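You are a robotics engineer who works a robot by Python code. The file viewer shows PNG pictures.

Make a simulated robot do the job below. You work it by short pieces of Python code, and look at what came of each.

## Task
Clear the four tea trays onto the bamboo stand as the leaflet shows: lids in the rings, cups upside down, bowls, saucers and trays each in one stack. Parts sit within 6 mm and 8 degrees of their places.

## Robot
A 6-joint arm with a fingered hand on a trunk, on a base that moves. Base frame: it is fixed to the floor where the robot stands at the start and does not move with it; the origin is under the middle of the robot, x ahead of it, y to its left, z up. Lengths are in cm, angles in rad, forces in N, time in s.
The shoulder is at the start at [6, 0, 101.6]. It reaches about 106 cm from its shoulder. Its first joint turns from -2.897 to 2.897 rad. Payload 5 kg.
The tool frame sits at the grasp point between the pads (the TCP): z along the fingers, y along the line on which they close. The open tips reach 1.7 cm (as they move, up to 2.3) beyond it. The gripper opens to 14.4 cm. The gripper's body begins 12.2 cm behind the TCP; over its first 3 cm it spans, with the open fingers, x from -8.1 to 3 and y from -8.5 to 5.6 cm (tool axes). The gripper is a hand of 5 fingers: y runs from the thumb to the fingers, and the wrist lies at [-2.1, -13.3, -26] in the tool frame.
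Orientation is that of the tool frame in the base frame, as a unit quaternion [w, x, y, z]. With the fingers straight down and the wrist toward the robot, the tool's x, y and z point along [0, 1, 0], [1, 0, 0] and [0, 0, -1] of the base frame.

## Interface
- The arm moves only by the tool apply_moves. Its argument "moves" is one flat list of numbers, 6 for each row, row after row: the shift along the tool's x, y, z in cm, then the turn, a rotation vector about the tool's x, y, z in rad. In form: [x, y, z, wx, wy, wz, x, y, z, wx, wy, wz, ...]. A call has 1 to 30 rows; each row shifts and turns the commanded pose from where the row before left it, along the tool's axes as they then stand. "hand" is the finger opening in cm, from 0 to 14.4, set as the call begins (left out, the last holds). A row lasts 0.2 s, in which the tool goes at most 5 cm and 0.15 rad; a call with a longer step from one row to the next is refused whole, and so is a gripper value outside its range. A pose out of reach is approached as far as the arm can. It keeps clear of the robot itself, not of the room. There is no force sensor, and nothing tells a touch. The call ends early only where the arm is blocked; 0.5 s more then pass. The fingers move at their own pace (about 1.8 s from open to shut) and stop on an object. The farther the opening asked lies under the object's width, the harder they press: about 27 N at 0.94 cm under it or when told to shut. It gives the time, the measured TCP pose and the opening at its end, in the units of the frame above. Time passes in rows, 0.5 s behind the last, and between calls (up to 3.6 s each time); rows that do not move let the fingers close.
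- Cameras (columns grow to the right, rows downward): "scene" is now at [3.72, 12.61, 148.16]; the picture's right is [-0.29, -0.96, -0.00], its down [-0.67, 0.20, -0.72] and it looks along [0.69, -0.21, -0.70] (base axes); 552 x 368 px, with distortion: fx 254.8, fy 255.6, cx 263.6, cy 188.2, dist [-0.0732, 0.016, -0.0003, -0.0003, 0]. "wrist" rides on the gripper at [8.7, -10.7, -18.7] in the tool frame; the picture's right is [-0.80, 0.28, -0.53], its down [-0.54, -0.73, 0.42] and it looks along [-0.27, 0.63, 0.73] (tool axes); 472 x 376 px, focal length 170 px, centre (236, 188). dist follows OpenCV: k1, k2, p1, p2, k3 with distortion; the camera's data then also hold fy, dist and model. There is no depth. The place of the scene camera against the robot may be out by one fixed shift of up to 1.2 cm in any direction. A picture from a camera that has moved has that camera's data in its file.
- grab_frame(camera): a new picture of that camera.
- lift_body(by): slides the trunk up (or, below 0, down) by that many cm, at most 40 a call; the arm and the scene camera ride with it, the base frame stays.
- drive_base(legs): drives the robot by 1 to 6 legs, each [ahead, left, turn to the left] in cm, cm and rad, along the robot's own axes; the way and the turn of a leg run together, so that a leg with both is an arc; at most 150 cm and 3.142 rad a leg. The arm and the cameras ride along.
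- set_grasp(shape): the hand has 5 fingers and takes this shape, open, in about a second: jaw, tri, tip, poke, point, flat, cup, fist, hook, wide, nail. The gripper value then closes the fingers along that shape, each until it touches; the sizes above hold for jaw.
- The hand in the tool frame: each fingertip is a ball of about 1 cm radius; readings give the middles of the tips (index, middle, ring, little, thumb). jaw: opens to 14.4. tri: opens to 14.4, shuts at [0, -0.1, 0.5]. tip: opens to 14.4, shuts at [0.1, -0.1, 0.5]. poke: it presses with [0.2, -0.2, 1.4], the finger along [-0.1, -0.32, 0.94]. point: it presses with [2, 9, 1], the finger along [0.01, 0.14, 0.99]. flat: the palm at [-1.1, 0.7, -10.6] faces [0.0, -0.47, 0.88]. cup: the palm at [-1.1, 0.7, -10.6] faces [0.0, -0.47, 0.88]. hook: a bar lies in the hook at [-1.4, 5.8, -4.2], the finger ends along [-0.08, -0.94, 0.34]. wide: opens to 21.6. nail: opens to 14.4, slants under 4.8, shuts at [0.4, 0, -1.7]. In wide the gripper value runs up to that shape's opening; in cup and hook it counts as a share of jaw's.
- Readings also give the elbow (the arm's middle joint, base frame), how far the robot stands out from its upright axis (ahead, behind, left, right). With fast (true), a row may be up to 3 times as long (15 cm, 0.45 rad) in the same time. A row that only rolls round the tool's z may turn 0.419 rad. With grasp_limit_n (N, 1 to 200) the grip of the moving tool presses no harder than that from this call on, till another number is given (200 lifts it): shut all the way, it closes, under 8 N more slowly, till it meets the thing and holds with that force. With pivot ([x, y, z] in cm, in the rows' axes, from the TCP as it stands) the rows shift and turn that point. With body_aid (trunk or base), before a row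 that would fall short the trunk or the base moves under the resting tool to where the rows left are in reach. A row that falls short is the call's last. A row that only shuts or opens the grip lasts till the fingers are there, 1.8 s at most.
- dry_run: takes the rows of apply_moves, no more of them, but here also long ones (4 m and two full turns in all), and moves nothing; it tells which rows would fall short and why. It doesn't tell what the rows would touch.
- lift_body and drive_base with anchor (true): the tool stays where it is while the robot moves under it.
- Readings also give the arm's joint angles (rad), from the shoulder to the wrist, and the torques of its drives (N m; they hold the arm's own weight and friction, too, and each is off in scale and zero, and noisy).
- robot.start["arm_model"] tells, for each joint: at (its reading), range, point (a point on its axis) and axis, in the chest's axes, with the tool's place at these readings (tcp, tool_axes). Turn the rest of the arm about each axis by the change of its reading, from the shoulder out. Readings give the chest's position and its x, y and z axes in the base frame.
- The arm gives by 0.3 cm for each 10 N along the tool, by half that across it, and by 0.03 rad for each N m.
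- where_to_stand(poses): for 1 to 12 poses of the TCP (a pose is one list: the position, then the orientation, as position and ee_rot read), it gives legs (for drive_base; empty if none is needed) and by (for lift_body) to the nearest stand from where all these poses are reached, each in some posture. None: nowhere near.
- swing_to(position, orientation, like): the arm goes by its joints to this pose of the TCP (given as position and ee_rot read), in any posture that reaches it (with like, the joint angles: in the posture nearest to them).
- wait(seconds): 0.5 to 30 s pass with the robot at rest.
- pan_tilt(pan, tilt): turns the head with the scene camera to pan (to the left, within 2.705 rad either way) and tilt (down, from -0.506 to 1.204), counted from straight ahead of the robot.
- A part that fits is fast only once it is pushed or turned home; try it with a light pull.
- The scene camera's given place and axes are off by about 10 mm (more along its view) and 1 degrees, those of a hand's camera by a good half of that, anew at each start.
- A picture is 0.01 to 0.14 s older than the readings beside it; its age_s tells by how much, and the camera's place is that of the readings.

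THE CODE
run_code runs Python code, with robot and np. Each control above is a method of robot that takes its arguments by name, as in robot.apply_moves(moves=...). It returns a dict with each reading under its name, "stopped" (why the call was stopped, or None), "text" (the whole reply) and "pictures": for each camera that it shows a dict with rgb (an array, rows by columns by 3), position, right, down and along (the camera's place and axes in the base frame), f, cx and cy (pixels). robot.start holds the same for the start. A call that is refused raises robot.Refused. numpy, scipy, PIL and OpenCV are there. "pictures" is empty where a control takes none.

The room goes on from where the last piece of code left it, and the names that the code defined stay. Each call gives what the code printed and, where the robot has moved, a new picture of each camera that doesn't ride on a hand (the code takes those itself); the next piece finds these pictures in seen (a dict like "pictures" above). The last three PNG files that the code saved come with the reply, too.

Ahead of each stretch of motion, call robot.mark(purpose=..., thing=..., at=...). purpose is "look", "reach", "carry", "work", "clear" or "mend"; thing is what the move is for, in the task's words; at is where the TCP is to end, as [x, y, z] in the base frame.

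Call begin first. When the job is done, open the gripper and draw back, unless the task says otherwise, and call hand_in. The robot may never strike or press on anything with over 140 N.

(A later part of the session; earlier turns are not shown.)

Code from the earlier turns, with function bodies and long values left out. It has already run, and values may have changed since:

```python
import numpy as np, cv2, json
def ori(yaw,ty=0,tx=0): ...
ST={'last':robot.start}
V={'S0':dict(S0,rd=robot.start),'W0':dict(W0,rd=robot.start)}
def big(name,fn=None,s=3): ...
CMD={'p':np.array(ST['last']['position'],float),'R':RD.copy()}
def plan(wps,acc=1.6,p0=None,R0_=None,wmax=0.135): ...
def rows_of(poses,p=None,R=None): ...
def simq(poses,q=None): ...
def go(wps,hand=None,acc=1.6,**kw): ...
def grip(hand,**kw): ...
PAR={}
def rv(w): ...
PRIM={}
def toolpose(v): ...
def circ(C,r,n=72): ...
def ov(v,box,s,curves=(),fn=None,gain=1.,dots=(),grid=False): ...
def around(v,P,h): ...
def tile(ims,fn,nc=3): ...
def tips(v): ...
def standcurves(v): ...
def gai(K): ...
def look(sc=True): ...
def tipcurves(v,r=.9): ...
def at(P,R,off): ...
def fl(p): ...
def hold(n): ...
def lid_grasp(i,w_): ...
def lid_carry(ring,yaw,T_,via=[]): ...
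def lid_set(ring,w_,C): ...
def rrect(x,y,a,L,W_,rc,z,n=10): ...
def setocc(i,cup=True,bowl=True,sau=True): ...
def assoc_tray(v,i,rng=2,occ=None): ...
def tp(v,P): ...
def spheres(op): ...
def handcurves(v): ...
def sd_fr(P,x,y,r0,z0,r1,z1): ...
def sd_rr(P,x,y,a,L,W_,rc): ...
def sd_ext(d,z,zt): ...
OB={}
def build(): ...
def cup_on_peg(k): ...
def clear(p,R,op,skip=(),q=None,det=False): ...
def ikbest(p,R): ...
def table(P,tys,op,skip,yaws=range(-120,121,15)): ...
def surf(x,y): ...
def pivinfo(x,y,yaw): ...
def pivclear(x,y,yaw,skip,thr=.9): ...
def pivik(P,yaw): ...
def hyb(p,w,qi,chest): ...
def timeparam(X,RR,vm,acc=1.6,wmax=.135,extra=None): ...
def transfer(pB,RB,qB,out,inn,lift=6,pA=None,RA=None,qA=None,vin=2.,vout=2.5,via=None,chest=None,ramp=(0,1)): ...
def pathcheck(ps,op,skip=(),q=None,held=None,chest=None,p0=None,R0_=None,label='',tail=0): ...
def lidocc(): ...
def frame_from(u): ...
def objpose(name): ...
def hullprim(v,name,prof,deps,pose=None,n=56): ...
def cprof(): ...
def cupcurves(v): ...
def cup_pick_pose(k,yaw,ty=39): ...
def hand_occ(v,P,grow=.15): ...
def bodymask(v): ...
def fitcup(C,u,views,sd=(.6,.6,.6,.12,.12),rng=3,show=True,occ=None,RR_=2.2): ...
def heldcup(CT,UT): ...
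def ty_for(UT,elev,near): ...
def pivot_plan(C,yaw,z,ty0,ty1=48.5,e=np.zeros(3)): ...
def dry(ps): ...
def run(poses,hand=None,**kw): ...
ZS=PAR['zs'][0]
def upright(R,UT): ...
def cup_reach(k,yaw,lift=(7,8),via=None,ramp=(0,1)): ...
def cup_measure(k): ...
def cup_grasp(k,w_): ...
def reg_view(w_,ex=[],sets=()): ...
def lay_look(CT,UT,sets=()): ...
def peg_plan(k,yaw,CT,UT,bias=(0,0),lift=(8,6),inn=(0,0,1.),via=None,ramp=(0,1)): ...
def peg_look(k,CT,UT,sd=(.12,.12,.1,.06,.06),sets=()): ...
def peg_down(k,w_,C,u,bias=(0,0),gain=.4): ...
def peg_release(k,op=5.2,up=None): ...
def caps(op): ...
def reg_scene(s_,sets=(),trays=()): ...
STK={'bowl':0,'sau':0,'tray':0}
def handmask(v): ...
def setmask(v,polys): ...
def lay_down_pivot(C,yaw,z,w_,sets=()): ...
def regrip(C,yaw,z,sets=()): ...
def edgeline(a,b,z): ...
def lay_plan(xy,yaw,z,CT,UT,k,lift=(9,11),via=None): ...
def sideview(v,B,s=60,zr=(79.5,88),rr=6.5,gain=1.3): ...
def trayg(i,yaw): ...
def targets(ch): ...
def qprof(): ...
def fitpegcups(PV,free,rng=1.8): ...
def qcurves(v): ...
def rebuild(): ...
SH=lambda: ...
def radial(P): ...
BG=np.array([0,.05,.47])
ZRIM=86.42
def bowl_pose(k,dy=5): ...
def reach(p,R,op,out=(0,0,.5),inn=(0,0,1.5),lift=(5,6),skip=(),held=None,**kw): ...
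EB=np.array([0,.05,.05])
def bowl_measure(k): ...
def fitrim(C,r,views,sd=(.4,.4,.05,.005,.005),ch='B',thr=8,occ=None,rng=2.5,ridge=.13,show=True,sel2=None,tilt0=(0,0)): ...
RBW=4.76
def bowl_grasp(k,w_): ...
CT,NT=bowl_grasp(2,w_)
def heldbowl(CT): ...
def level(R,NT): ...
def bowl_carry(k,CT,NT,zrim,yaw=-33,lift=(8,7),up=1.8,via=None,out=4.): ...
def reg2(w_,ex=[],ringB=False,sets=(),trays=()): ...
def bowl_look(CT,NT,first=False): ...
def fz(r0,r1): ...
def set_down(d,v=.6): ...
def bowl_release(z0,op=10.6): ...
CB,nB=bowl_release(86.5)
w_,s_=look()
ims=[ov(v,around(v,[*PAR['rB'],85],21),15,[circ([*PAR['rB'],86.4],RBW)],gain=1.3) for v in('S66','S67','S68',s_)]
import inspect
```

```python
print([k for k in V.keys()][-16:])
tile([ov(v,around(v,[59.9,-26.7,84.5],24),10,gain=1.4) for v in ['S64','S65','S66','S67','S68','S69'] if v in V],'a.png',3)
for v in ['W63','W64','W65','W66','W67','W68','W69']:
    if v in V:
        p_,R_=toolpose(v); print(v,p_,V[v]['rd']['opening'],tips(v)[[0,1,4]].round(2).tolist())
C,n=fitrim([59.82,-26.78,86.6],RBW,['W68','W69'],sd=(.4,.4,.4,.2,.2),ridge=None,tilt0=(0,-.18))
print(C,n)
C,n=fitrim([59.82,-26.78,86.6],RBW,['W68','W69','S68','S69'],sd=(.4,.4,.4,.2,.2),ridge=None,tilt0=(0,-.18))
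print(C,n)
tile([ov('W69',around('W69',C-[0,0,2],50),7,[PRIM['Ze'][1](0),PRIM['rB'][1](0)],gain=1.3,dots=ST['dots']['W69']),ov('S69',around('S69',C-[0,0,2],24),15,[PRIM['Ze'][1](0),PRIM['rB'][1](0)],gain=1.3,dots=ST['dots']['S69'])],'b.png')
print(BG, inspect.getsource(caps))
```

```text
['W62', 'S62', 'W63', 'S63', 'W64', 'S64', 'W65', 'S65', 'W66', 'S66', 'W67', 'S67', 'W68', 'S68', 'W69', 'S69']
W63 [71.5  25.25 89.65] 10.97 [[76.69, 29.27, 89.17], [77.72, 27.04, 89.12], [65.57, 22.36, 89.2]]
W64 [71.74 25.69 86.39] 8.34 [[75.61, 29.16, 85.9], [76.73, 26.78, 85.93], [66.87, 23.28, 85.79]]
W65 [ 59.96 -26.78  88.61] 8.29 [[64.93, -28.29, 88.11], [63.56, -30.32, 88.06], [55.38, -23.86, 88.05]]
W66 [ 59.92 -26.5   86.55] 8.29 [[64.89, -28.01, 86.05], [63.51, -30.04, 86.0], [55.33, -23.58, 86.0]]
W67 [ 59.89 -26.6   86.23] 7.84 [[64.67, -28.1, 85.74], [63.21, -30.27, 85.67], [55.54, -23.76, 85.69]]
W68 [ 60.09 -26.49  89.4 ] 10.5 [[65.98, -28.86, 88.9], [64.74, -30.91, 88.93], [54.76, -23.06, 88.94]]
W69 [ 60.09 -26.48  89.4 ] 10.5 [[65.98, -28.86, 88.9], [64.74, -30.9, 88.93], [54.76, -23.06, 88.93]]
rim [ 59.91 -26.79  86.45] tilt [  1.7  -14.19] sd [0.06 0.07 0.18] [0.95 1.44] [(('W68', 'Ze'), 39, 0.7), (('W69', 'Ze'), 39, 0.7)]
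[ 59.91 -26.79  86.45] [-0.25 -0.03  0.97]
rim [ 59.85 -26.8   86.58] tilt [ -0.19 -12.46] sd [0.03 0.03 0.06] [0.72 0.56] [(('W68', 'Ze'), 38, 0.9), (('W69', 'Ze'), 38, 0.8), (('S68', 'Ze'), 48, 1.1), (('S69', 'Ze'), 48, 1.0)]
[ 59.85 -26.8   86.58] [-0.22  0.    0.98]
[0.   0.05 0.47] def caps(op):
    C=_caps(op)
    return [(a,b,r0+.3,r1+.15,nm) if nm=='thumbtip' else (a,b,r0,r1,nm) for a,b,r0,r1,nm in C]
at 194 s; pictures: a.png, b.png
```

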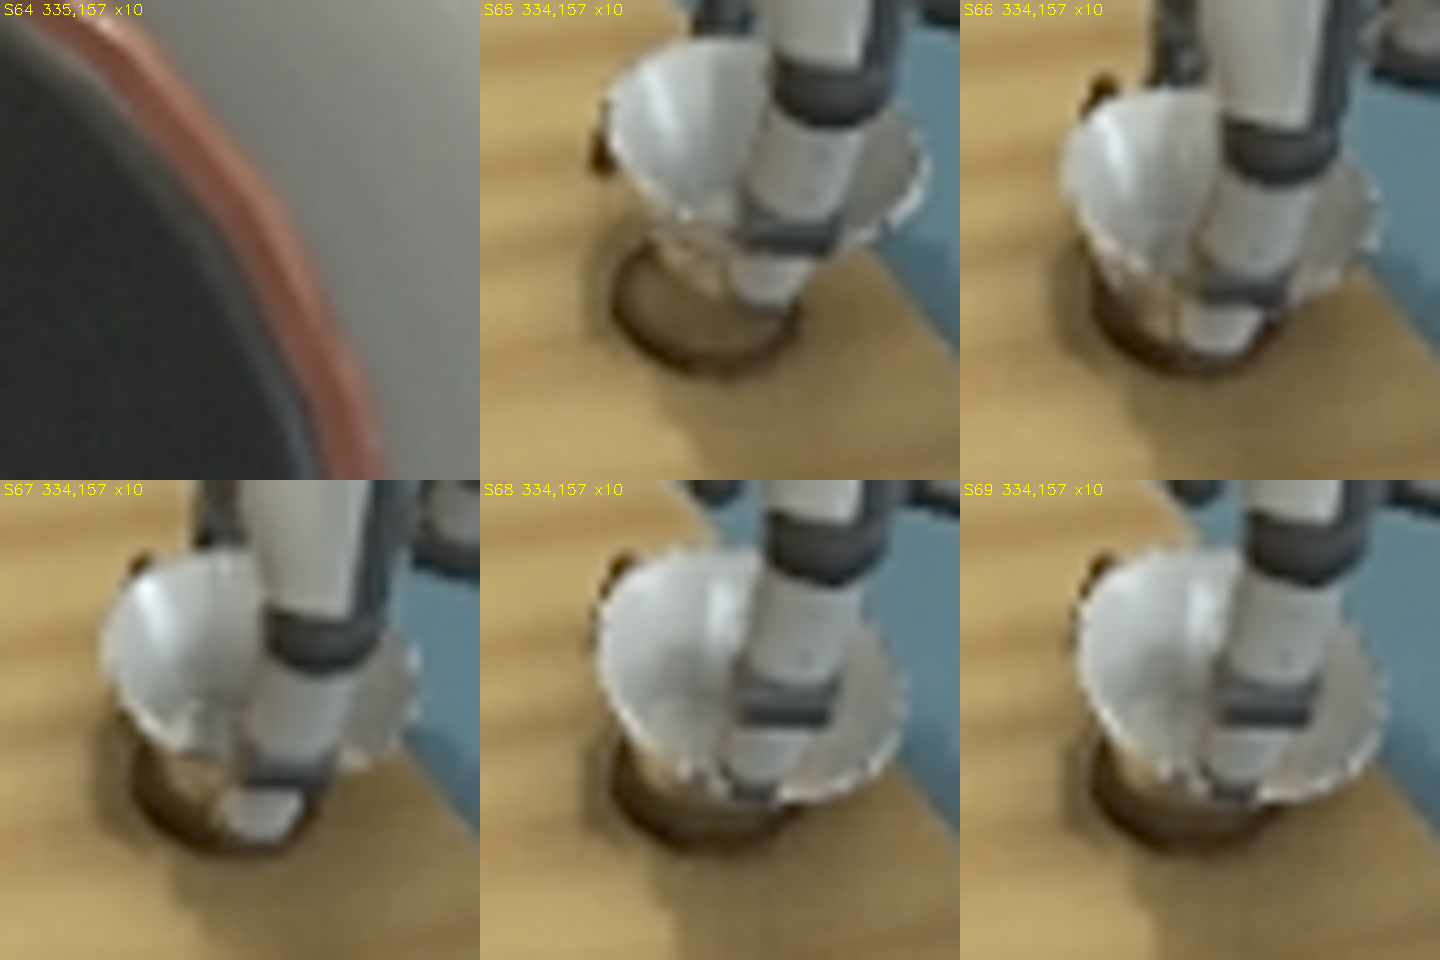

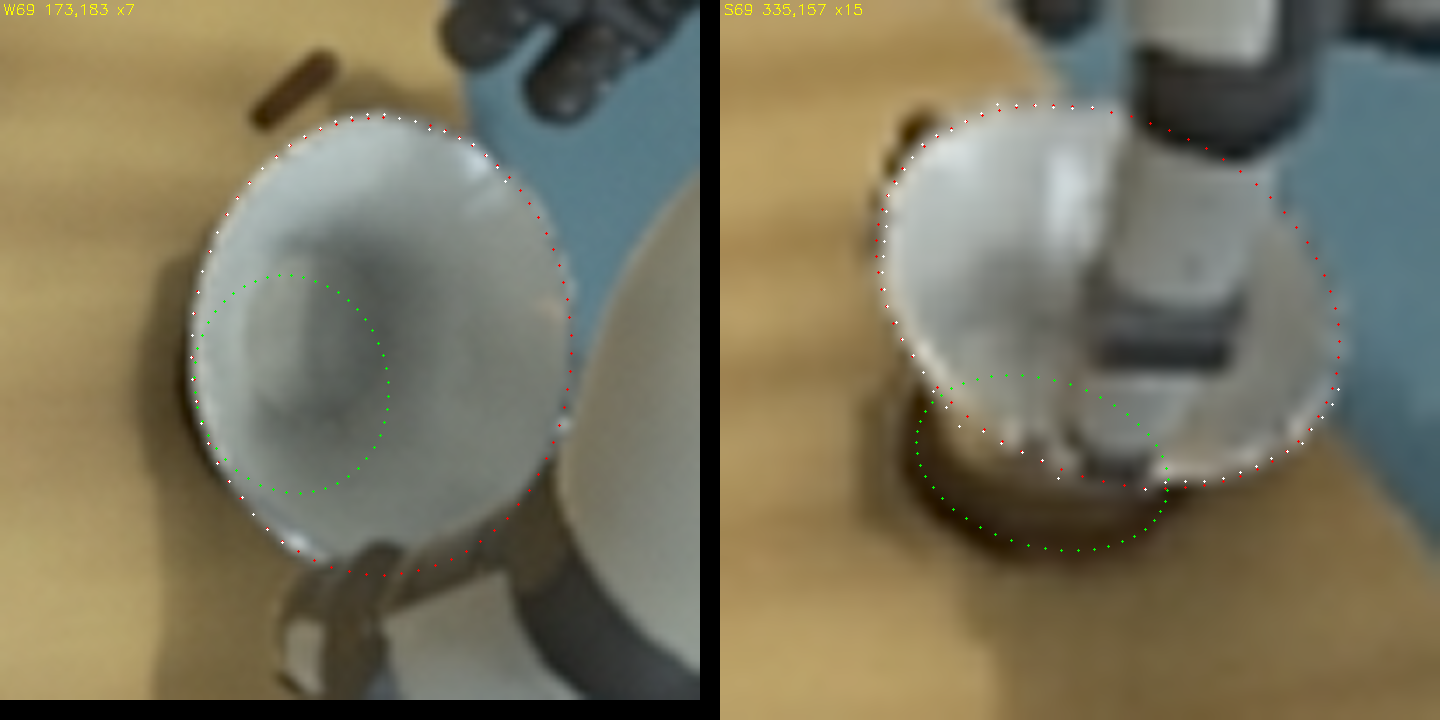

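```python
print('CT',CT,NT)
for vs in (['W65','S65'],['W66','S66'],['W67','S67']):
    p_,R_=toolpose(vs[0]); C_,n_=fitrim(p_+R_@CT,RBW,vs,sd=(.4,.4,.4,.2,.2),ridge=None); print('   in tool',R_.T@(C_-p_),R_.T@n_,'foot-ring',(C_-n_*4.95)-[*PAR['rB'],ZS])
Cb,nb=np.array([59.87,-26.8,86.55]),np.array([-.225,-.005,.974]); nb/=np.linalg.norm(nb)
def tiltto(R,n): 
    ax=np.cross([0,0,1.],n); s=np.linalg.norm(ax); return (rv(ax/s*np.arcsin(s)) if s>1e-9 else np.eye(3))@R
Rm=tiltto(ori(-33,0,-1),nb); pm=at(Cb,Rm,[CT[0],CT[1],.47-.28])
print(pm,clear(pm,Rm,10.8,skip=['stackB'],det=True))
ps=plan([(pm+nb*1.8,Rm,1,2.5),(pm,None,0,1.)]); Q,e=simq(ps); print(len(ps),e,Q[-1]); print(robot.dry_run(moves=rows_of(ps))['text'])
```

```text
CT [-0.03  0.07 -0.03] [ 0.01  0.01 -1.  ]
rim [ 59.97 -26.85  88.67] tilt [-0.48  1.14] sd [0.12 0.16 0.33] [1.46 1.52] [(('W65', 'Ze'), 29, 0.8)]
   in tool [-0.05  0.04 -0.06] [ 0.03  0.02 -1.  ] foot-ring [-0.1 -0.2  2.3]
rim [ 59.95 -26.59  86.5 ] tilt [ 0.27 -0.41] sd [0.12 0.16 0.33] [1.76 1.59] [(('W66', 'Ze'), 28, 0.5)]
   in tool [-0.06  0.08  0.05] [ 0.01  0.01 -1.  ] foot-ring [0.01 0.13 0.13]
rim [ 60.31 -26.79  86.34] tilt [-1.19 -6.06] sd [0.12 0.15 0.34] [2.51 1.81] [(('W67', 'Ze'), 29, 0.6)]
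   in tool [ 0.07  0.45 -0.11] [-0.02 -0.09 -1.  ] foot-ring [ 0.86 -0.2  -0.  ]
[ 59.78 -26.74  86.72] [(2.28, 'sC', 'indextip'), (2.53, 'stand', 'thumbtip'), (3.58, 'rB', 'thumbtip')]
6 0.0002447859623068737 [ 0.79 -0.13  0.    2.29  0.97  0.34 -1.18]
every row is in reach
fingertips at the last pose, as now bent (base frame): [[65.6, -29.1, 87.7], [64.5, -31.2, 87.3], [55.2, -29.2, 93.8], [54.0, -30.4, 94.4], [54.7, -23.2, 85.1]]
at 194 s; pictures: scene
```

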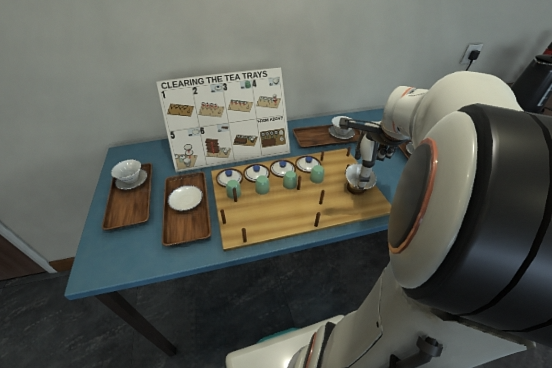

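```python
robot.mark(purpose='mend',thing='bowl tilted on its ring',at=fl(pm))
d=np.array([0,0,0.])-np.array([0.05,.05,.08])
go([(pm+d+nb*1.8,Rm,1,2.5),(pm+d,None,0,1.)],hand=11.2)
w_,s_=look()
p_,R_=reg2(w_,[(*PAR['rB'],5.4,85,87.8),(*PAR['rB'],3.6,81.5,85)])
C,n=fitrim(Cb,RBW,[w_],sd=(.15,.15,.1,.03,.03),ridge=None,tilt0=(-nb[1],nb[0]))
print('in tool',R_.T@(C-p_),R_.T@n)
T_=tips(w_)[[0,1,4]]-C; print('tip height over rim',T_@n,'radius',np.linalg.norm(T_-np.outer(T_@n,n),axis=1))
tile([ov(w_,around(w_,C-[0,0,1],60),6,[PRIM['Ze'][1](0)]+tipcurves(w_),gain=1.3,dots=ST['dots'][w_]),ov(s_,around(s_,C-[0,0,1],24),15,[PRIM['Ze'][1](0)]+tipcurves(s_),gain=1.3)],'a.png')
```

```text
t 195.9 p [59.77, -26.77, 86.9] err [0.04 0.02 0.26] rot [-0.1   0.06 -0.05] open 11.08 J [0.794, -0.126, 0.0, 2.285, 0.953, 0.342, -1.168] tau [-0.08, -15.77, 0.01, -17.21, 0.81, -0.64, -0.05]
view 70: tool [ 59.75 -26.72  86.72] err [0.01 0.06 0.08] rot [-0.11  0.14  0.04] tips [1.37, 6.66, 0.63] [-1.26, 6.65, 0.6] [-0.02, -6.67, 0.46]
registered [ 59.83 -26.71  86.74] err [0.1  0.07 0.1 ] [('sA', 1.4), ('eFR', 0.9), ('eBR', 0.8), ('eFL', 0.8), ('r2o', 1.8), ('Q3', 1.2), ('r3o', 1.6), ('Q4', 1.3), ('r4o', 1.4)]
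rim [ 59.96 -26.8   86.58] tilt [  0.44 -12.79] sd [0.05 0.05 0.08] [0.88 0.72] [(('W70', 'Ze'), 38, 1.2)]
in tool [-0.03  0.12  0.19] [-0.    0.02 -1.  ]
tip height over rim [-0.31 -0.27 -0.41] radius [6.7  6.65 6.78]
at 196 s; pictures: scene, a.png
```

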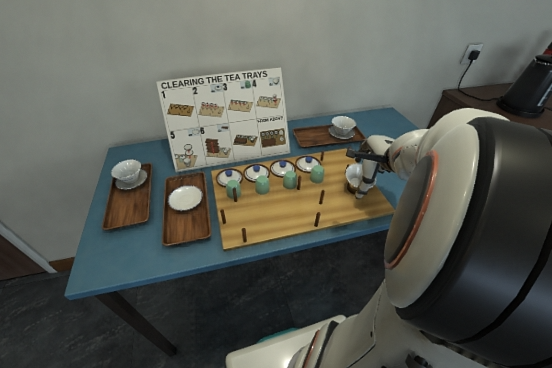

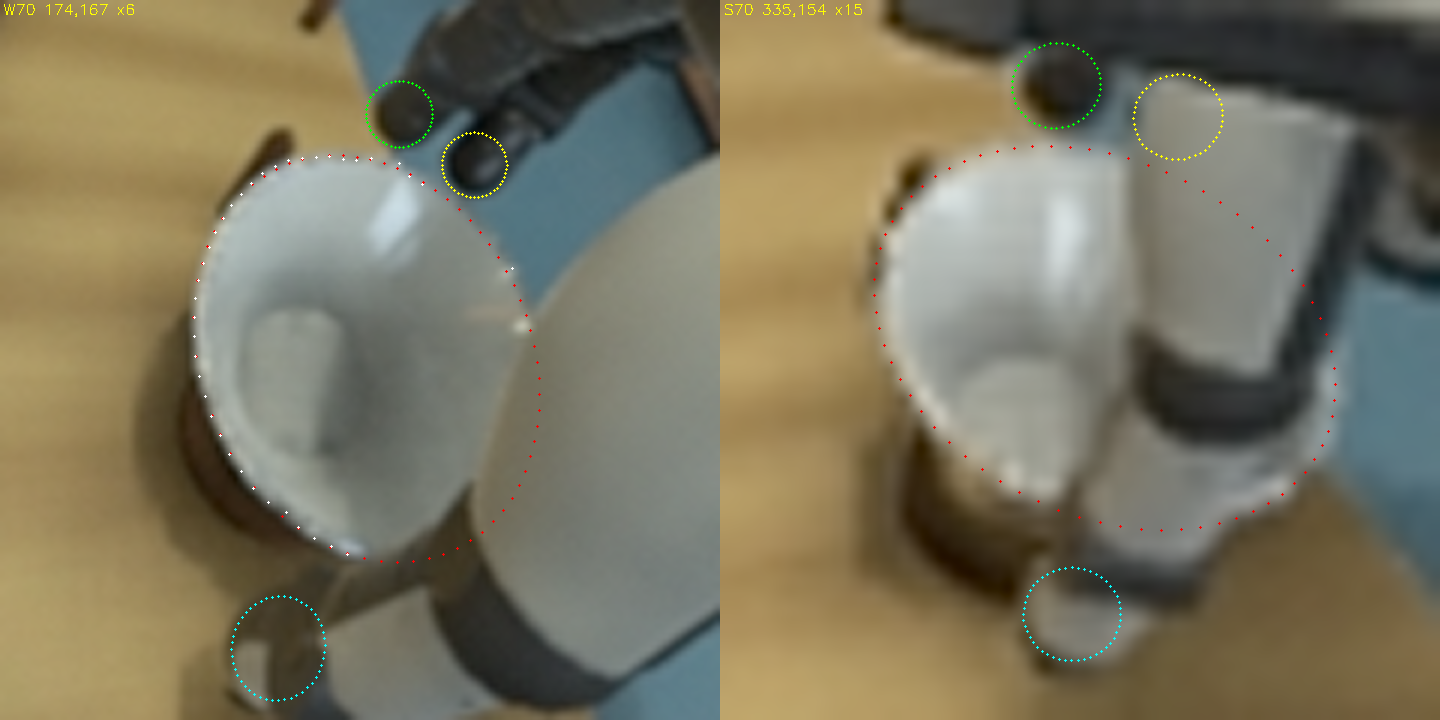

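```python
r=grip(7.0,grasp_limit_n=5)
w_,s_=look()
p_,R_=reg2(w_,[(*PAR['rB'],5.4,85,87.8),(*PAR['rB'],3.6,81.5,85)])
C,n=fitrim(C,RBW,[w_],sd=(.3,.3,.12,.08,.08),ridge=None,tilt0=(-n[1],n[0]))
CT,NT=R_.T@(C-p_),R_.T@n; print('in tool',CT,NT)
T_=tips(w_)[[0,1,4]]-C; print('tip height over rim',T_@n,'radius',np.linalg.norm(T_-np.outer(T_@n,n),axis=1))
tile([ov(w_,around(w_,C-[0,0,1],60),6,[PRIM['Ze'][1](0)]+tipcurves(w_),gain=1.3,dots=ST['dots'][w_]),ov(s_,around(s_,C-[0,0,1],24),15,[PRIM['Ze'][1](0)]+tipcurves(s_),gain=1.3)],'a.png')
```

```text
t 197.0 p [59.78, -26.76, 86.87] err [0.05 0.03 0.23] rot [-0.1   0.06 -0.05] open 8.36 J [0.794, -0.126, 0.0, 2.286, 0.955, 0.342, -1.168] tau [0.1, -15.37, -0.07, -17.49, 0.95, -0.65, -0.06]
view 71: tool [ 59.76 -26.72  86.7 ] err [0.03 0.07 0.06] rot [-0.1   0.14  0.06] tips [1.28, 5.1, 0.63] [-1.26, 5.0, 0.45] [-0.04, -5.51, 0.38]
registered [ 59.84 -26.71  86.72] err [0.11 0.08 0.07] [('sA', 1.1), ('eFR', 0.8), ('eBR', 0.8), ('eFL', 0.8), ('r2o', 1.8), ('Q3', 1.2), ('r3o', 1.6), ('Q4', 1.3), ('r4o', 1.4)]
rim [ 59.99 -26.78  86.58] tilt [ -1.88 -13.03] sd [0.08 0.08 0.11] [1.55 1.12] [(('W71', 'Ze'), 29, 1.2)]
in tool [-0.    0.13  0.17] [ 0.03 -0.   -1.  ]
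tip height over rim [-0.45 -0.34 -0.19] radius [5.13 5.03 5.64]
at 197 s; pictures: scene, a.png
```

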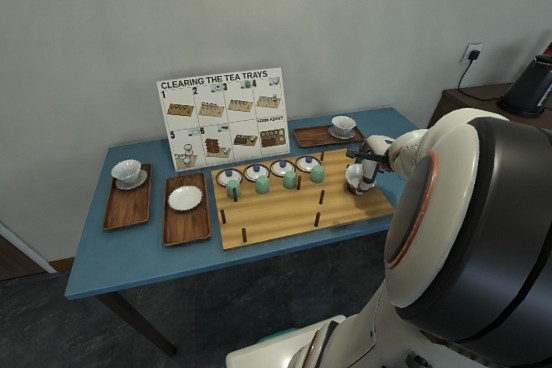

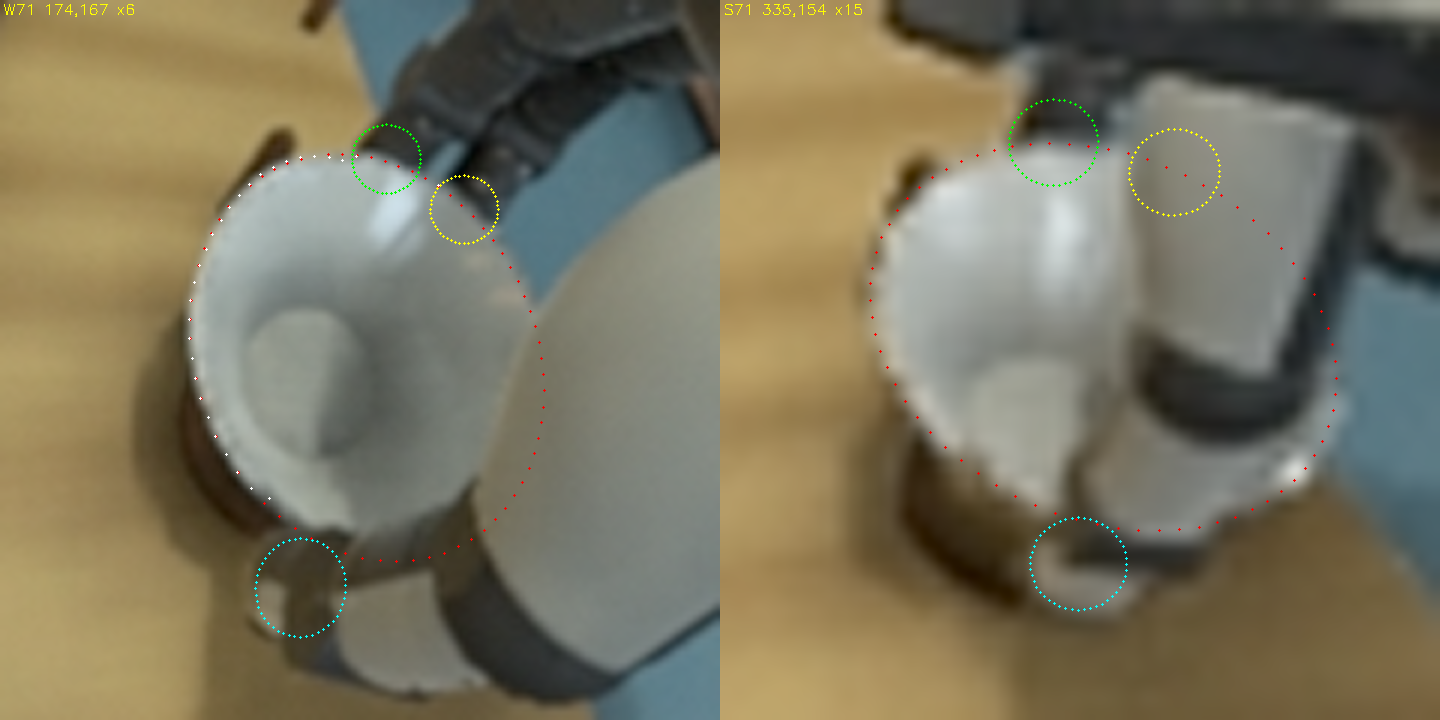

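```python
NT=np.array([.012,.012,-1]);NT/=np.linalg.norm(NT); CT=np.array([-.02,.12,.17])
R=level(ori(-33,0,-1),NT); e=p_-CMD['p']; e=np.array([.08,.07,.05])
p=at([*PAR['rB'],87.05],R,CT)-e
robot.mark(purpose='mend',thing='bowl: level it and set it in the ring',at=fl(p-[0,0,.6]))
go([(CMD['p']+[0,0,.55],None,.3,1.),(p,R,0,2.)])
def bowl_look(CT,NT,first=False,sd=(.3,.3,.12,.1,.1)):
    w_,s_=look(); p_,R_=toolpose(w_); Cp=p_+R_@CT
    ex=[(*Cp[:2],5.1,Cp[2]-.3,Cp[2]),(*Cp[:2],4.2,Cp[2]-2.5,Cp[2]-1),(*Cp[:2],3.,Cp[2]-5.4,Cp[2]-2.5)]+([] if first else [(*PAR['rB'],5.2,85,90),(*PAR['rB'],3.6,81.5,85)])
    p_,R_=reg2(w_,ex,ringB=first); Cp=p_+R_@CT; n=R_@NT; print('pred',Cp,n); setmask(s_,[])
    C,n=fitrim(Cp,RBW,[w_],sd=sd,tilt0=(-n[1],n[0]),ridge=None)
    print('in tool',R_.T@(C-p_),R_.T@n,'rim - ring',C[:2]-PAR['rB'],'foot - ring',(C-n*4.95)[:2]-PAR['rB'])
    tile([ov(w_,around(w_,C-[0,0,2],72),5,[PRIM['Ze'][1](0),PRIM['rB'][1](0)]+standcurves(w_)[5:],gain=1.2,dots=ST['dots'][w_]),ov(s_,around(s_,C,36),10,[PRIM['Ze'][1](0),PRIM['rB'][1](0)],gain=1.2)],'a.png')
    return w_,C,n
w_,C,n=bowl_look(CT,NT)
```

```text
t 198.7 p [59.79, -26.65, 87.21] err [-0.01  0.03  0.04] rot [ 0.2  -0.27 -0.27] open 8.31 J [0.7, -0.065, 0.0, 2.117, 0.075, 0.511, -0.4] tau [0.6, -17.41, -0.1, -18.04, 0.54, -1.93, -0.09]
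view 72: tool [ 59.84 -26.63  87.17] err [ 0.04  0.05 -0.  ] rot [ 0.28 -0.3  -0.23] tips [1.26, 5.11, 0.6] [-1.26, 5.0, 0.45] [-0.04, -5.51, 0.38]
registered [ 59.9  -26.59  87.18] err [0.1  0.09 0.01] [('sA', 0.9), ('eFR', 1.0), ('eBR', 0.5), ('eFL', 0.7), ('r2o', 1.6), ('Q3', 1.9), ('r3o', 2.3), ('Q4', 1.4), ('r4o', 1.4)]
pred [ 59.99 -26.68  87.01] [-0.01 -0.    1.  ]
rim [ 60.03 -26.7   87.  ] tilt [-1.64 -1.32] sd [0.05 0.07 0.11] [1.1  1.12] [(('W72', 'Ze'), 29, 0.9)]
in tool [-0.02  0.16  0.18] [ 0.03 -0.02 -1.  ] rim - ring [ 0.05 -0.01] foot - ring [ 0.17 -0.15]
at 199 s; pictures: scene, a.png
```

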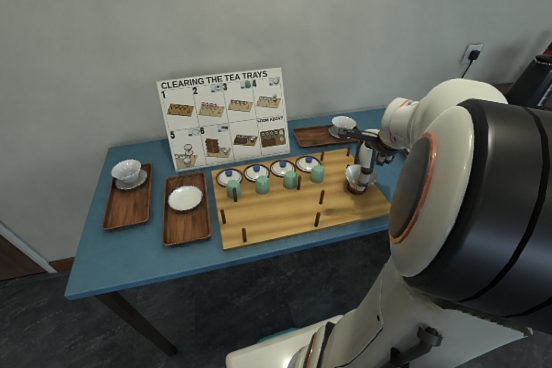

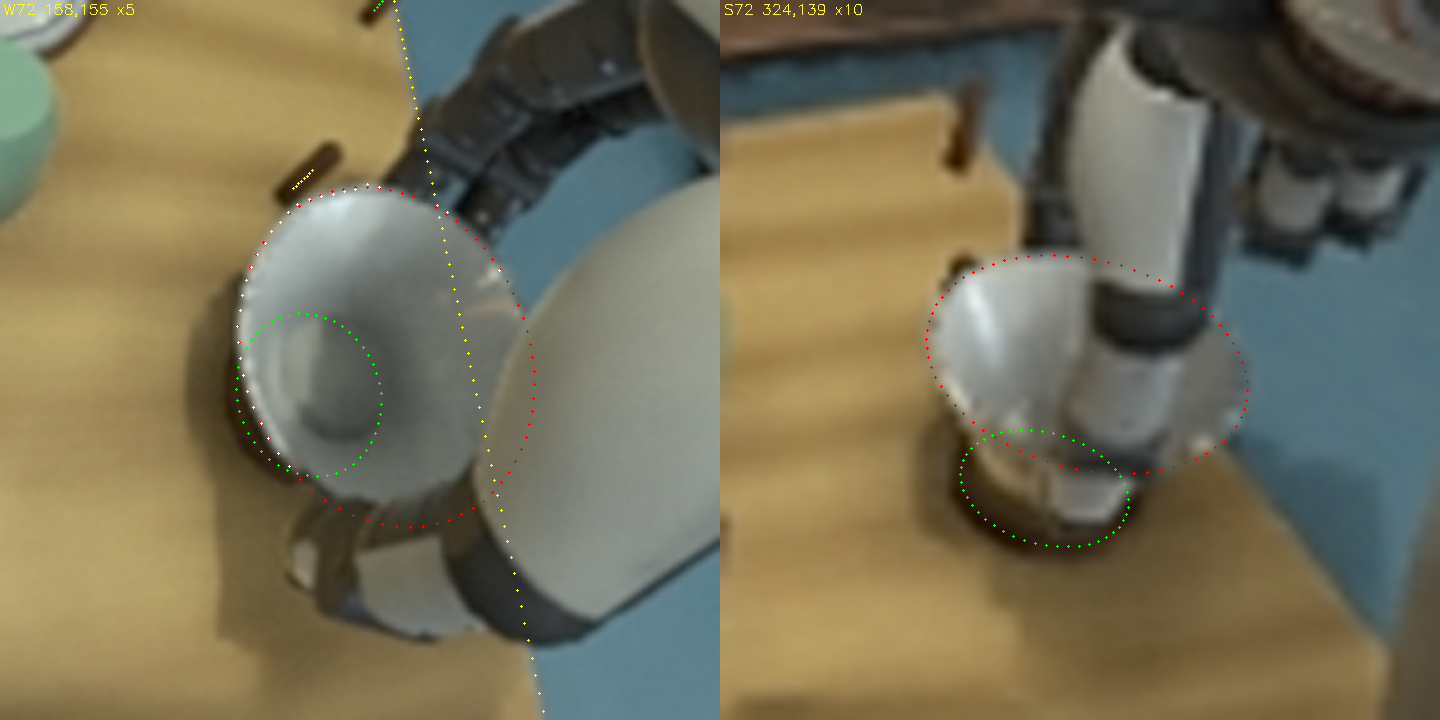

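```python
go([(CMD['p']+[-.1,.05,-.58],None,0,.5)])
w_,C,n=bowl_look(CT,NT)
```

```text
t 199.3 p [59.81, -26.87, 86.43] err [ 0.11 -0.24 -0.16] rot [ 0.2  -0.27 -0.17] open 8.31 J [0.702, -0.059, 0.0, 2.129, 0.093, 0.49, -0.408] tau [0.42, -18.02, 0.06, -17.75, 0.5, -1.87, -0.07]
view 73: tool [ 59.81 -26.62  86.39] err [ 0.11  0.01 -0.2 ] rot [ 0.2  -0.23 -0.16] tips [1.26, 5.11, 0.6] [-1.26, 5.0, 0.45] [0.02, -5.4, 0.48]
registered [ 59.8  -26.6   86.52] err [ 0.1   0.03 -0.07] [('sA', 0.6), ('sC', 0.6), ('eFR', 1.0), ('eBR', 0.6), ('eFL', 0.5), ('r2o', 1.6), ('Q3', 1.4), ('r3o', 2.1), ('Q4', 1.1), ('r4o', 1.3)]
pred [ 59.89 -26.68  86.35] [-0. -0.  1.]
rim [ 59.92 -26.72  86.34] tilt [-1.85 -1.22] sd [0.05 0.07 0.11] [1.1  1.12] [(('W73', 'Ze'), 29, 0.9)]
in tool [-0.03  0.16  0.18] [ 0.03 -0.02 -1.  ] rim - ring [-0.05 -0.02] foot - ring [ 0.06 -0.18]
at 199 s; pictures: scene, a.png
```

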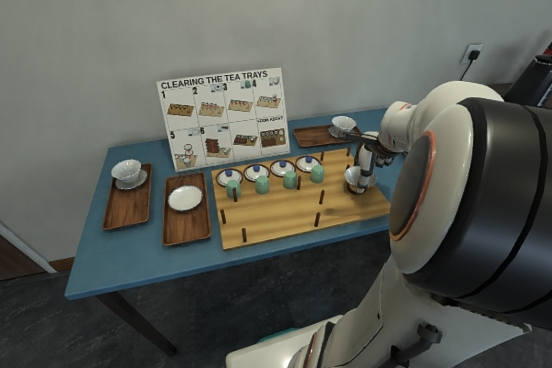

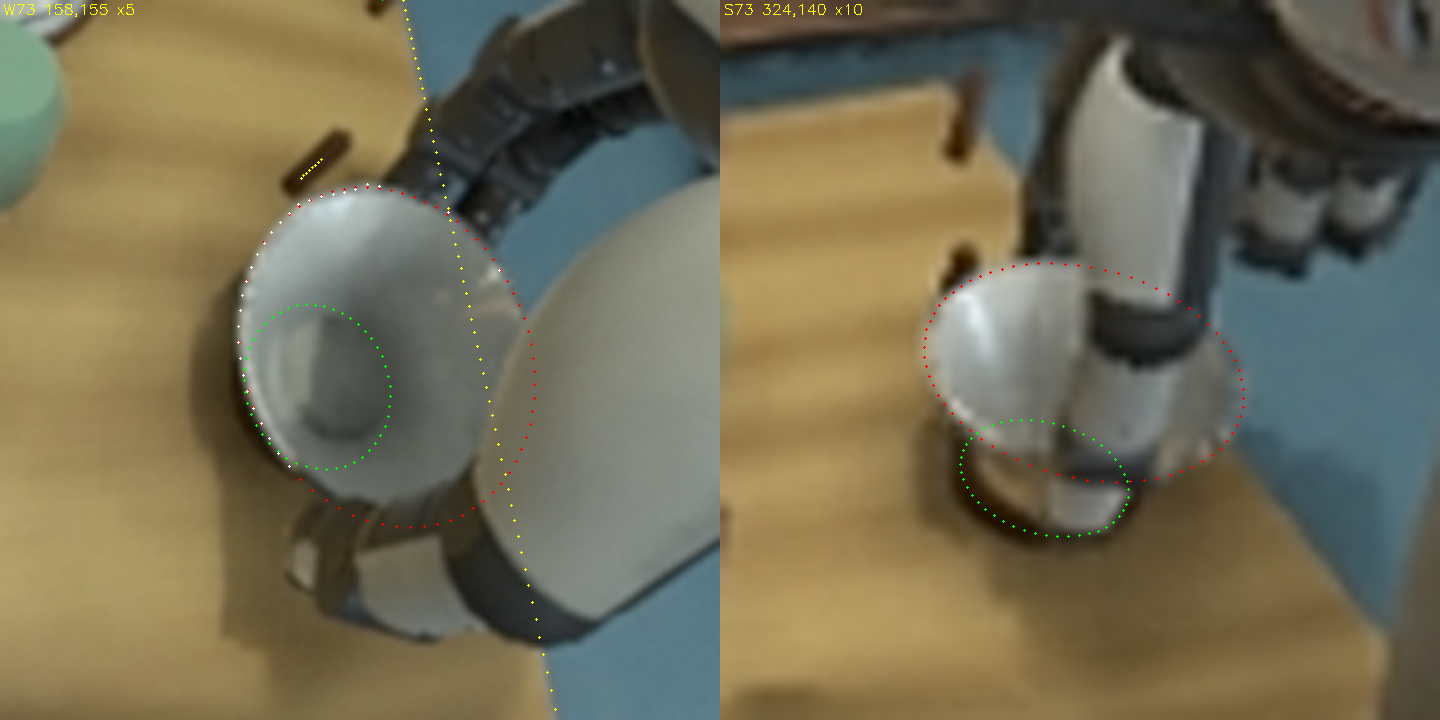

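```python
STK['bowl']=0
def bowl_release(z0,op=10.8):
    STK['bowl']+=1; up=np.array([0,0,3.2])
    robot.mark(purpose='clear',thing='bowl on the stack',at=fl(CMD['p']+up))
    run(hold(3)+plan([(CMD['p']+up,None,0,2.)]),hand=op)
    w_,s_=look(); p_,R_=reg2(w_,[(*PAR['rB'],5.2,85,z0+.2),(*PAR['rB'],3.6,81.5,85)])
    setmask(s_,[])
    C,n=fitrim([*PAR['rB'],z0],RBW,[w_,s_],sd=(.4,.4,.4,.1,.1),ridge=None); print('off',C[:2]-PAR['rB'])
    OB['stackB']=lambda P,z=C[2]:np.minimum(sd_fr(P,*PAR['rB'],2.,ZS,4.8,86.45),sd_fr(P,*PAR['rB'],4.8,86.3,4.8,z+.1))
    tile([ov(w_,around(w_,C-[0,0,2],60),6,[PRIM['Ze'][1](0),PRIM['rB'][1](0)],gain=1.3,dots=ST['dots'][w_]),ov(s_,around(s_,C-[0,0,2],24),15,[PRIM['Ze'][1](0),PRIM['rB'][1](0)],gain=1.3,dots=ST['dots'][s_])],'a.png')
    return C,n
C1,n1=bowl_release(86.3)
```

```text
t 202.0 p [59.8, -26.74, 89.86] err [ 0.1  -0.11  0.07] rot [ 0.25 -0.37 -0.17] open 10.8 J [0.702, -0.094, 0.0, 2.08, 0.031, 0.586, -0.394] tau [0.55, -16.36, -0.1, -17.92, 0.55, -1.84, -0.11]
view 74: tool [ 59.81 -26.53  89.78] err [ 0.11  0.1  -0.01] rot [ 0.2  -0.32 -0.05] tips [1.24, 6.4, 0.61] [-1.26, 6.39, 0.56] [0.01, -6.6, 0.42]
registered [ 59.81 -26.59  89.84] err [0.11 0.04 0.05] [('sA', 1.1), ('sC', 1.0), ('eFR', 0.9), ('eBR', 0.5), ('eFL', 0.8), ('r2o', 1.1), ('Q3', 1.5), ('r3o', 1.6), ('Q4', 1.5), ('r4o', 1.0)]
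rim [ 59.99 -26.89  86.36] tilt [-0.88 -0.42] sd [0.03 0.04 0.08] [0.87 0.68] [(('W74', 'Ze'), 39, 0.7), (('S74', 'Ze'), 39, 1.3)]
off [ 0.02 -0.19]
at 202 s; pictures: scene, a.png
```

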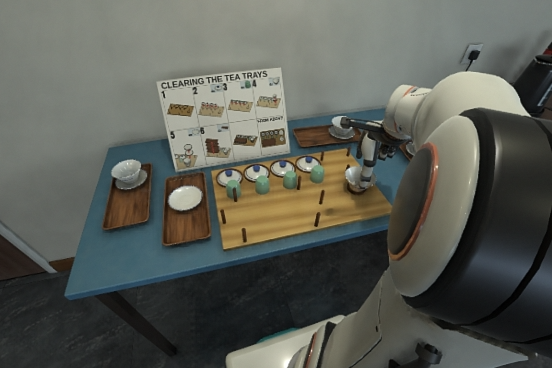

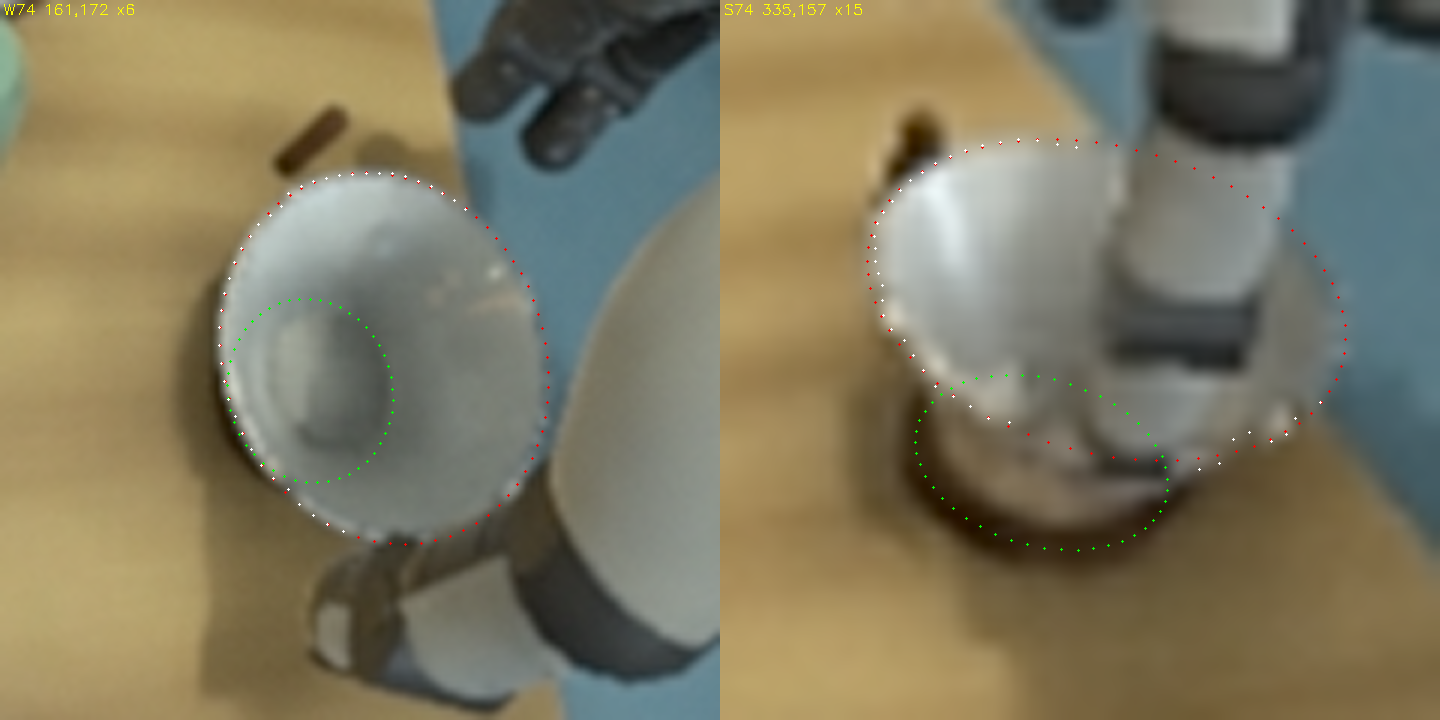

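```python
Ct,nt=np.array([59.96,-26.8,86.58]),np.array([-.221,-.008,.975])
def ringat(C,n,r,depth): return circ([0,0,0],r,40)@tiltto(np.eye(3),n).T+C-n*depth
ims=[]
for v,C_,n_,h,s in [('W70',Ct,nt,40,9),('S70',Ct,nt,24,15),('W74',C1,np.array([0,0,1.]),40,9),('W64',np.array([*PAR['B2'],86.42]),np.array([0,0,1.]),40,9)]:
    ims.append(ov(v,around(v,C_-n_*2,h),s,[ringat(C_,n_,1.8,d) for d in (3.5,4.0,4.5)],gain=.8))
tile(ims,'a.png',2)
```

```text
at 202 s; pictures: a.png
```

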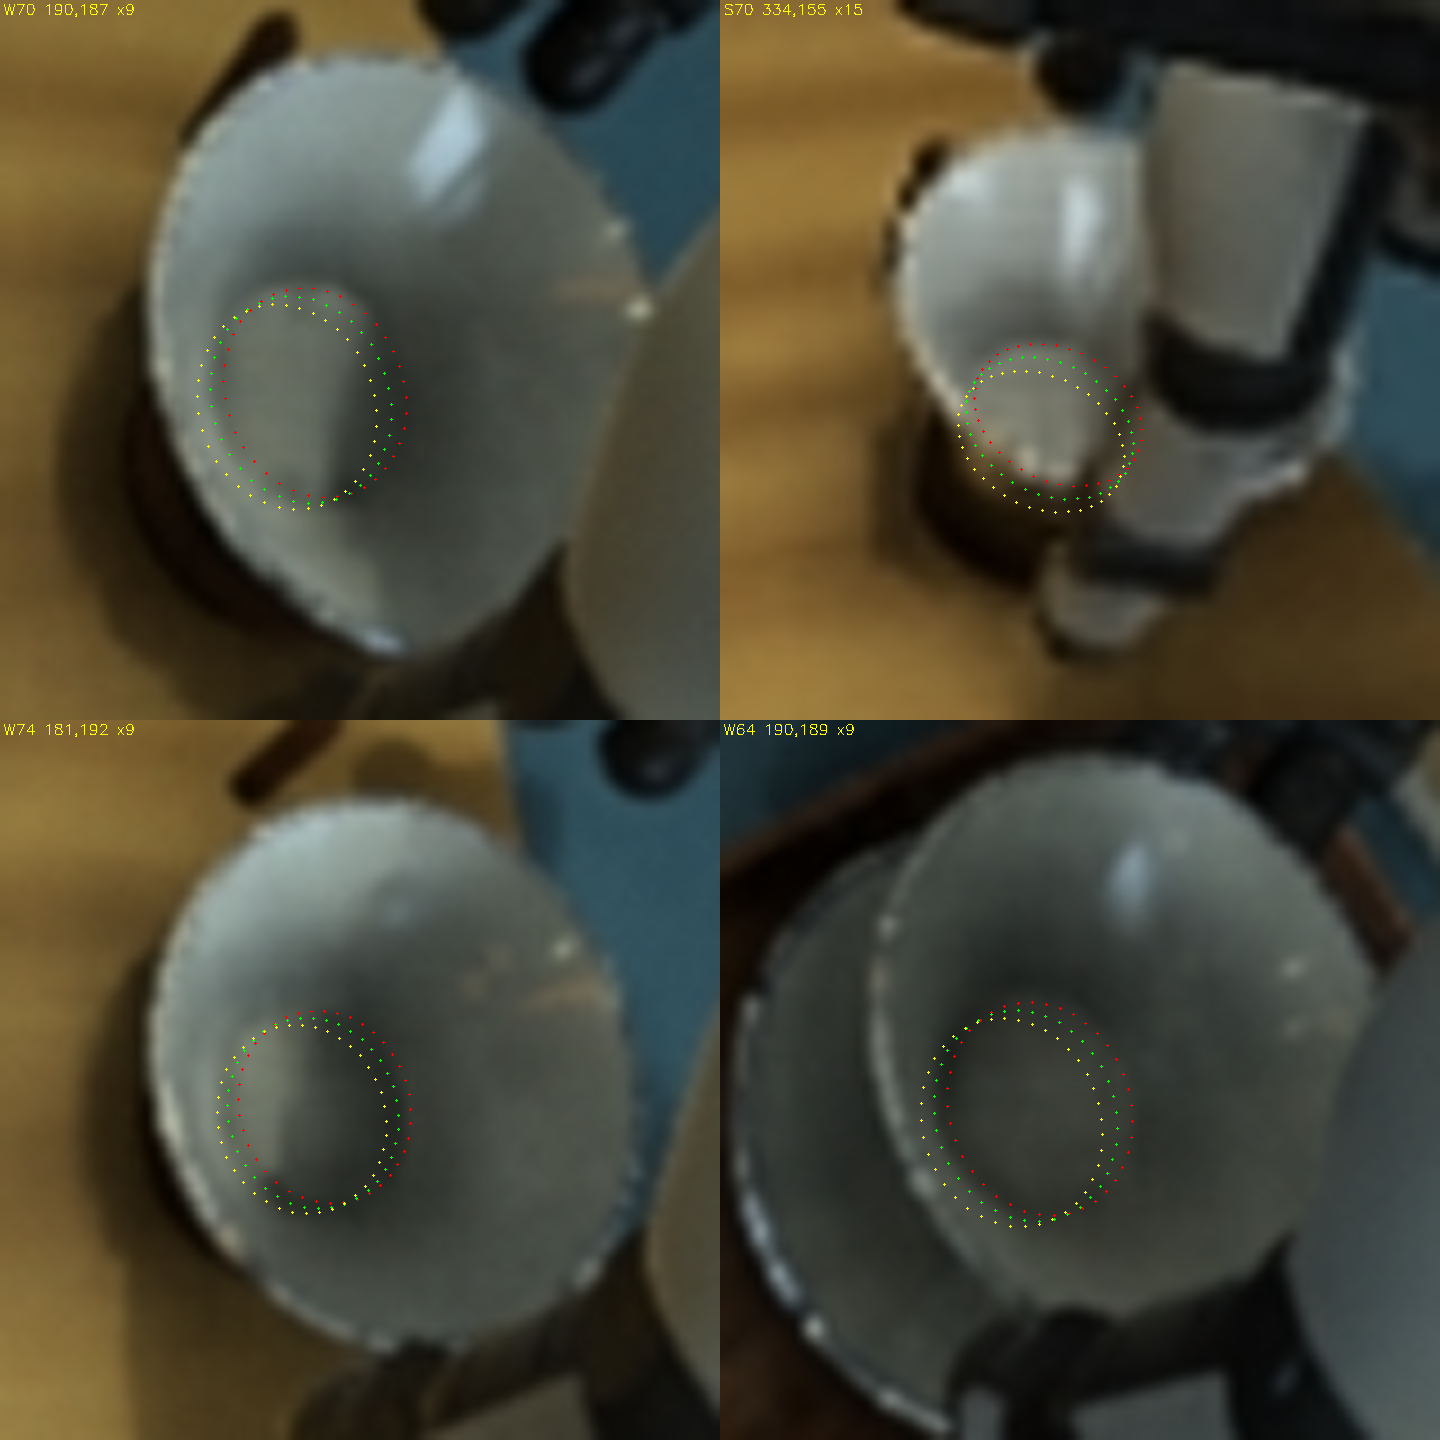

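```python
def bowl_reach(k,dy=5,**kw):
    pB,RB=bowl_pose(k,dy); print('end',clear(pB,RB,10.8,skip=[f'bowl{k}'],det=True))
    robot.mark(purpose='reach',thing=f'bowl on tray {k}',at=fl(pB))
    return reach(pB+[0,0,3.3]-EB,RB,10.8,**kw)
ps=bowl_reach(4,out=(0,0,.5),inn=(0,0,1.),lift=(2,2))
print(np.array([p for p,R in ps]).round(1))
```

```text
end [(2.99, 'sau4', 'thumbtip'), (3.49, 'tray4', 'middletip'), (4.75, 'table', 'thumbtip')]
 rows 11 ik 0.0 dq [0.04 0.12 0.19 0.02 0.05 0.01] J4max 2.08 J6 0.59 1.03 J7 -0.45 -0.39 
    clear [(2.22, 'bowl4', 'thumbtip', 10), (2.72, 'stackB', 'thumbtip', 0)] held 
[[ 59.8 -27.   90.6]
 [ 60.5 -29.5  91.2]
 [ 61.7 -33.3  91.6]
 [ 62.9 -37.6  91.8]
 [ 64.1 -41.8  92. ]
 [ 65.4 -46.1  92. ]
 [ 66.6 -50.3  92. ]
 [ 67.8 -54.5  91.8]
 [ 68.9 -58.3  91.4]
 [ 69.5 -60.4  90.6]
 [ 69.5 -60.4  89.7]]
at 202 s; pictures: none, as the robot has not moved
```

```python
run(ps,hand=11.0); w_=bowl_measure(4)
C,n=fitrim([*PAR['B4'],ZRIM],RBW,[w_],sd=(.4,.4,.15,.03,.03))
```

```text
t 204.6 p [69.82, -60.79, 89.62] err [ 0.29 -0.44 -0.07] rot [0.31 0.16 0.06] open 11.0 J [0.932, 0.862, 0.0, 0.742, -0.169, 1.033, -0.452] tau [0.41, -36.96, -0.05, -18.2, 0.52, -1.78, -0.05]
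view 75: tool [ 69.73 -60.72  89.52] err [ 0.21 -0.37 -0.17] rot [0.22 0.2  0.19] tips [1.19, 6.52, 0.63] [-1.23, 6.44, 0.51] [-0.02, -6.7, 0.54]
tool err [ 0.29 -0.31 -0.15] [('bw4', 16, 1.0), ('sa4', 18, 0.8), ('tr4', 48, 0.6)]
rim [ 69.6  -60.39  86.42] tilt [ 0.64 -0.14] sd [0.03 0.07 0.12] [0.6  0.72] [(('W75', 'Ze'), 48, 0.8), (('W75', 'Zr'), 11, 3.1)]
at 205 s; pictures: scene, a.png
```

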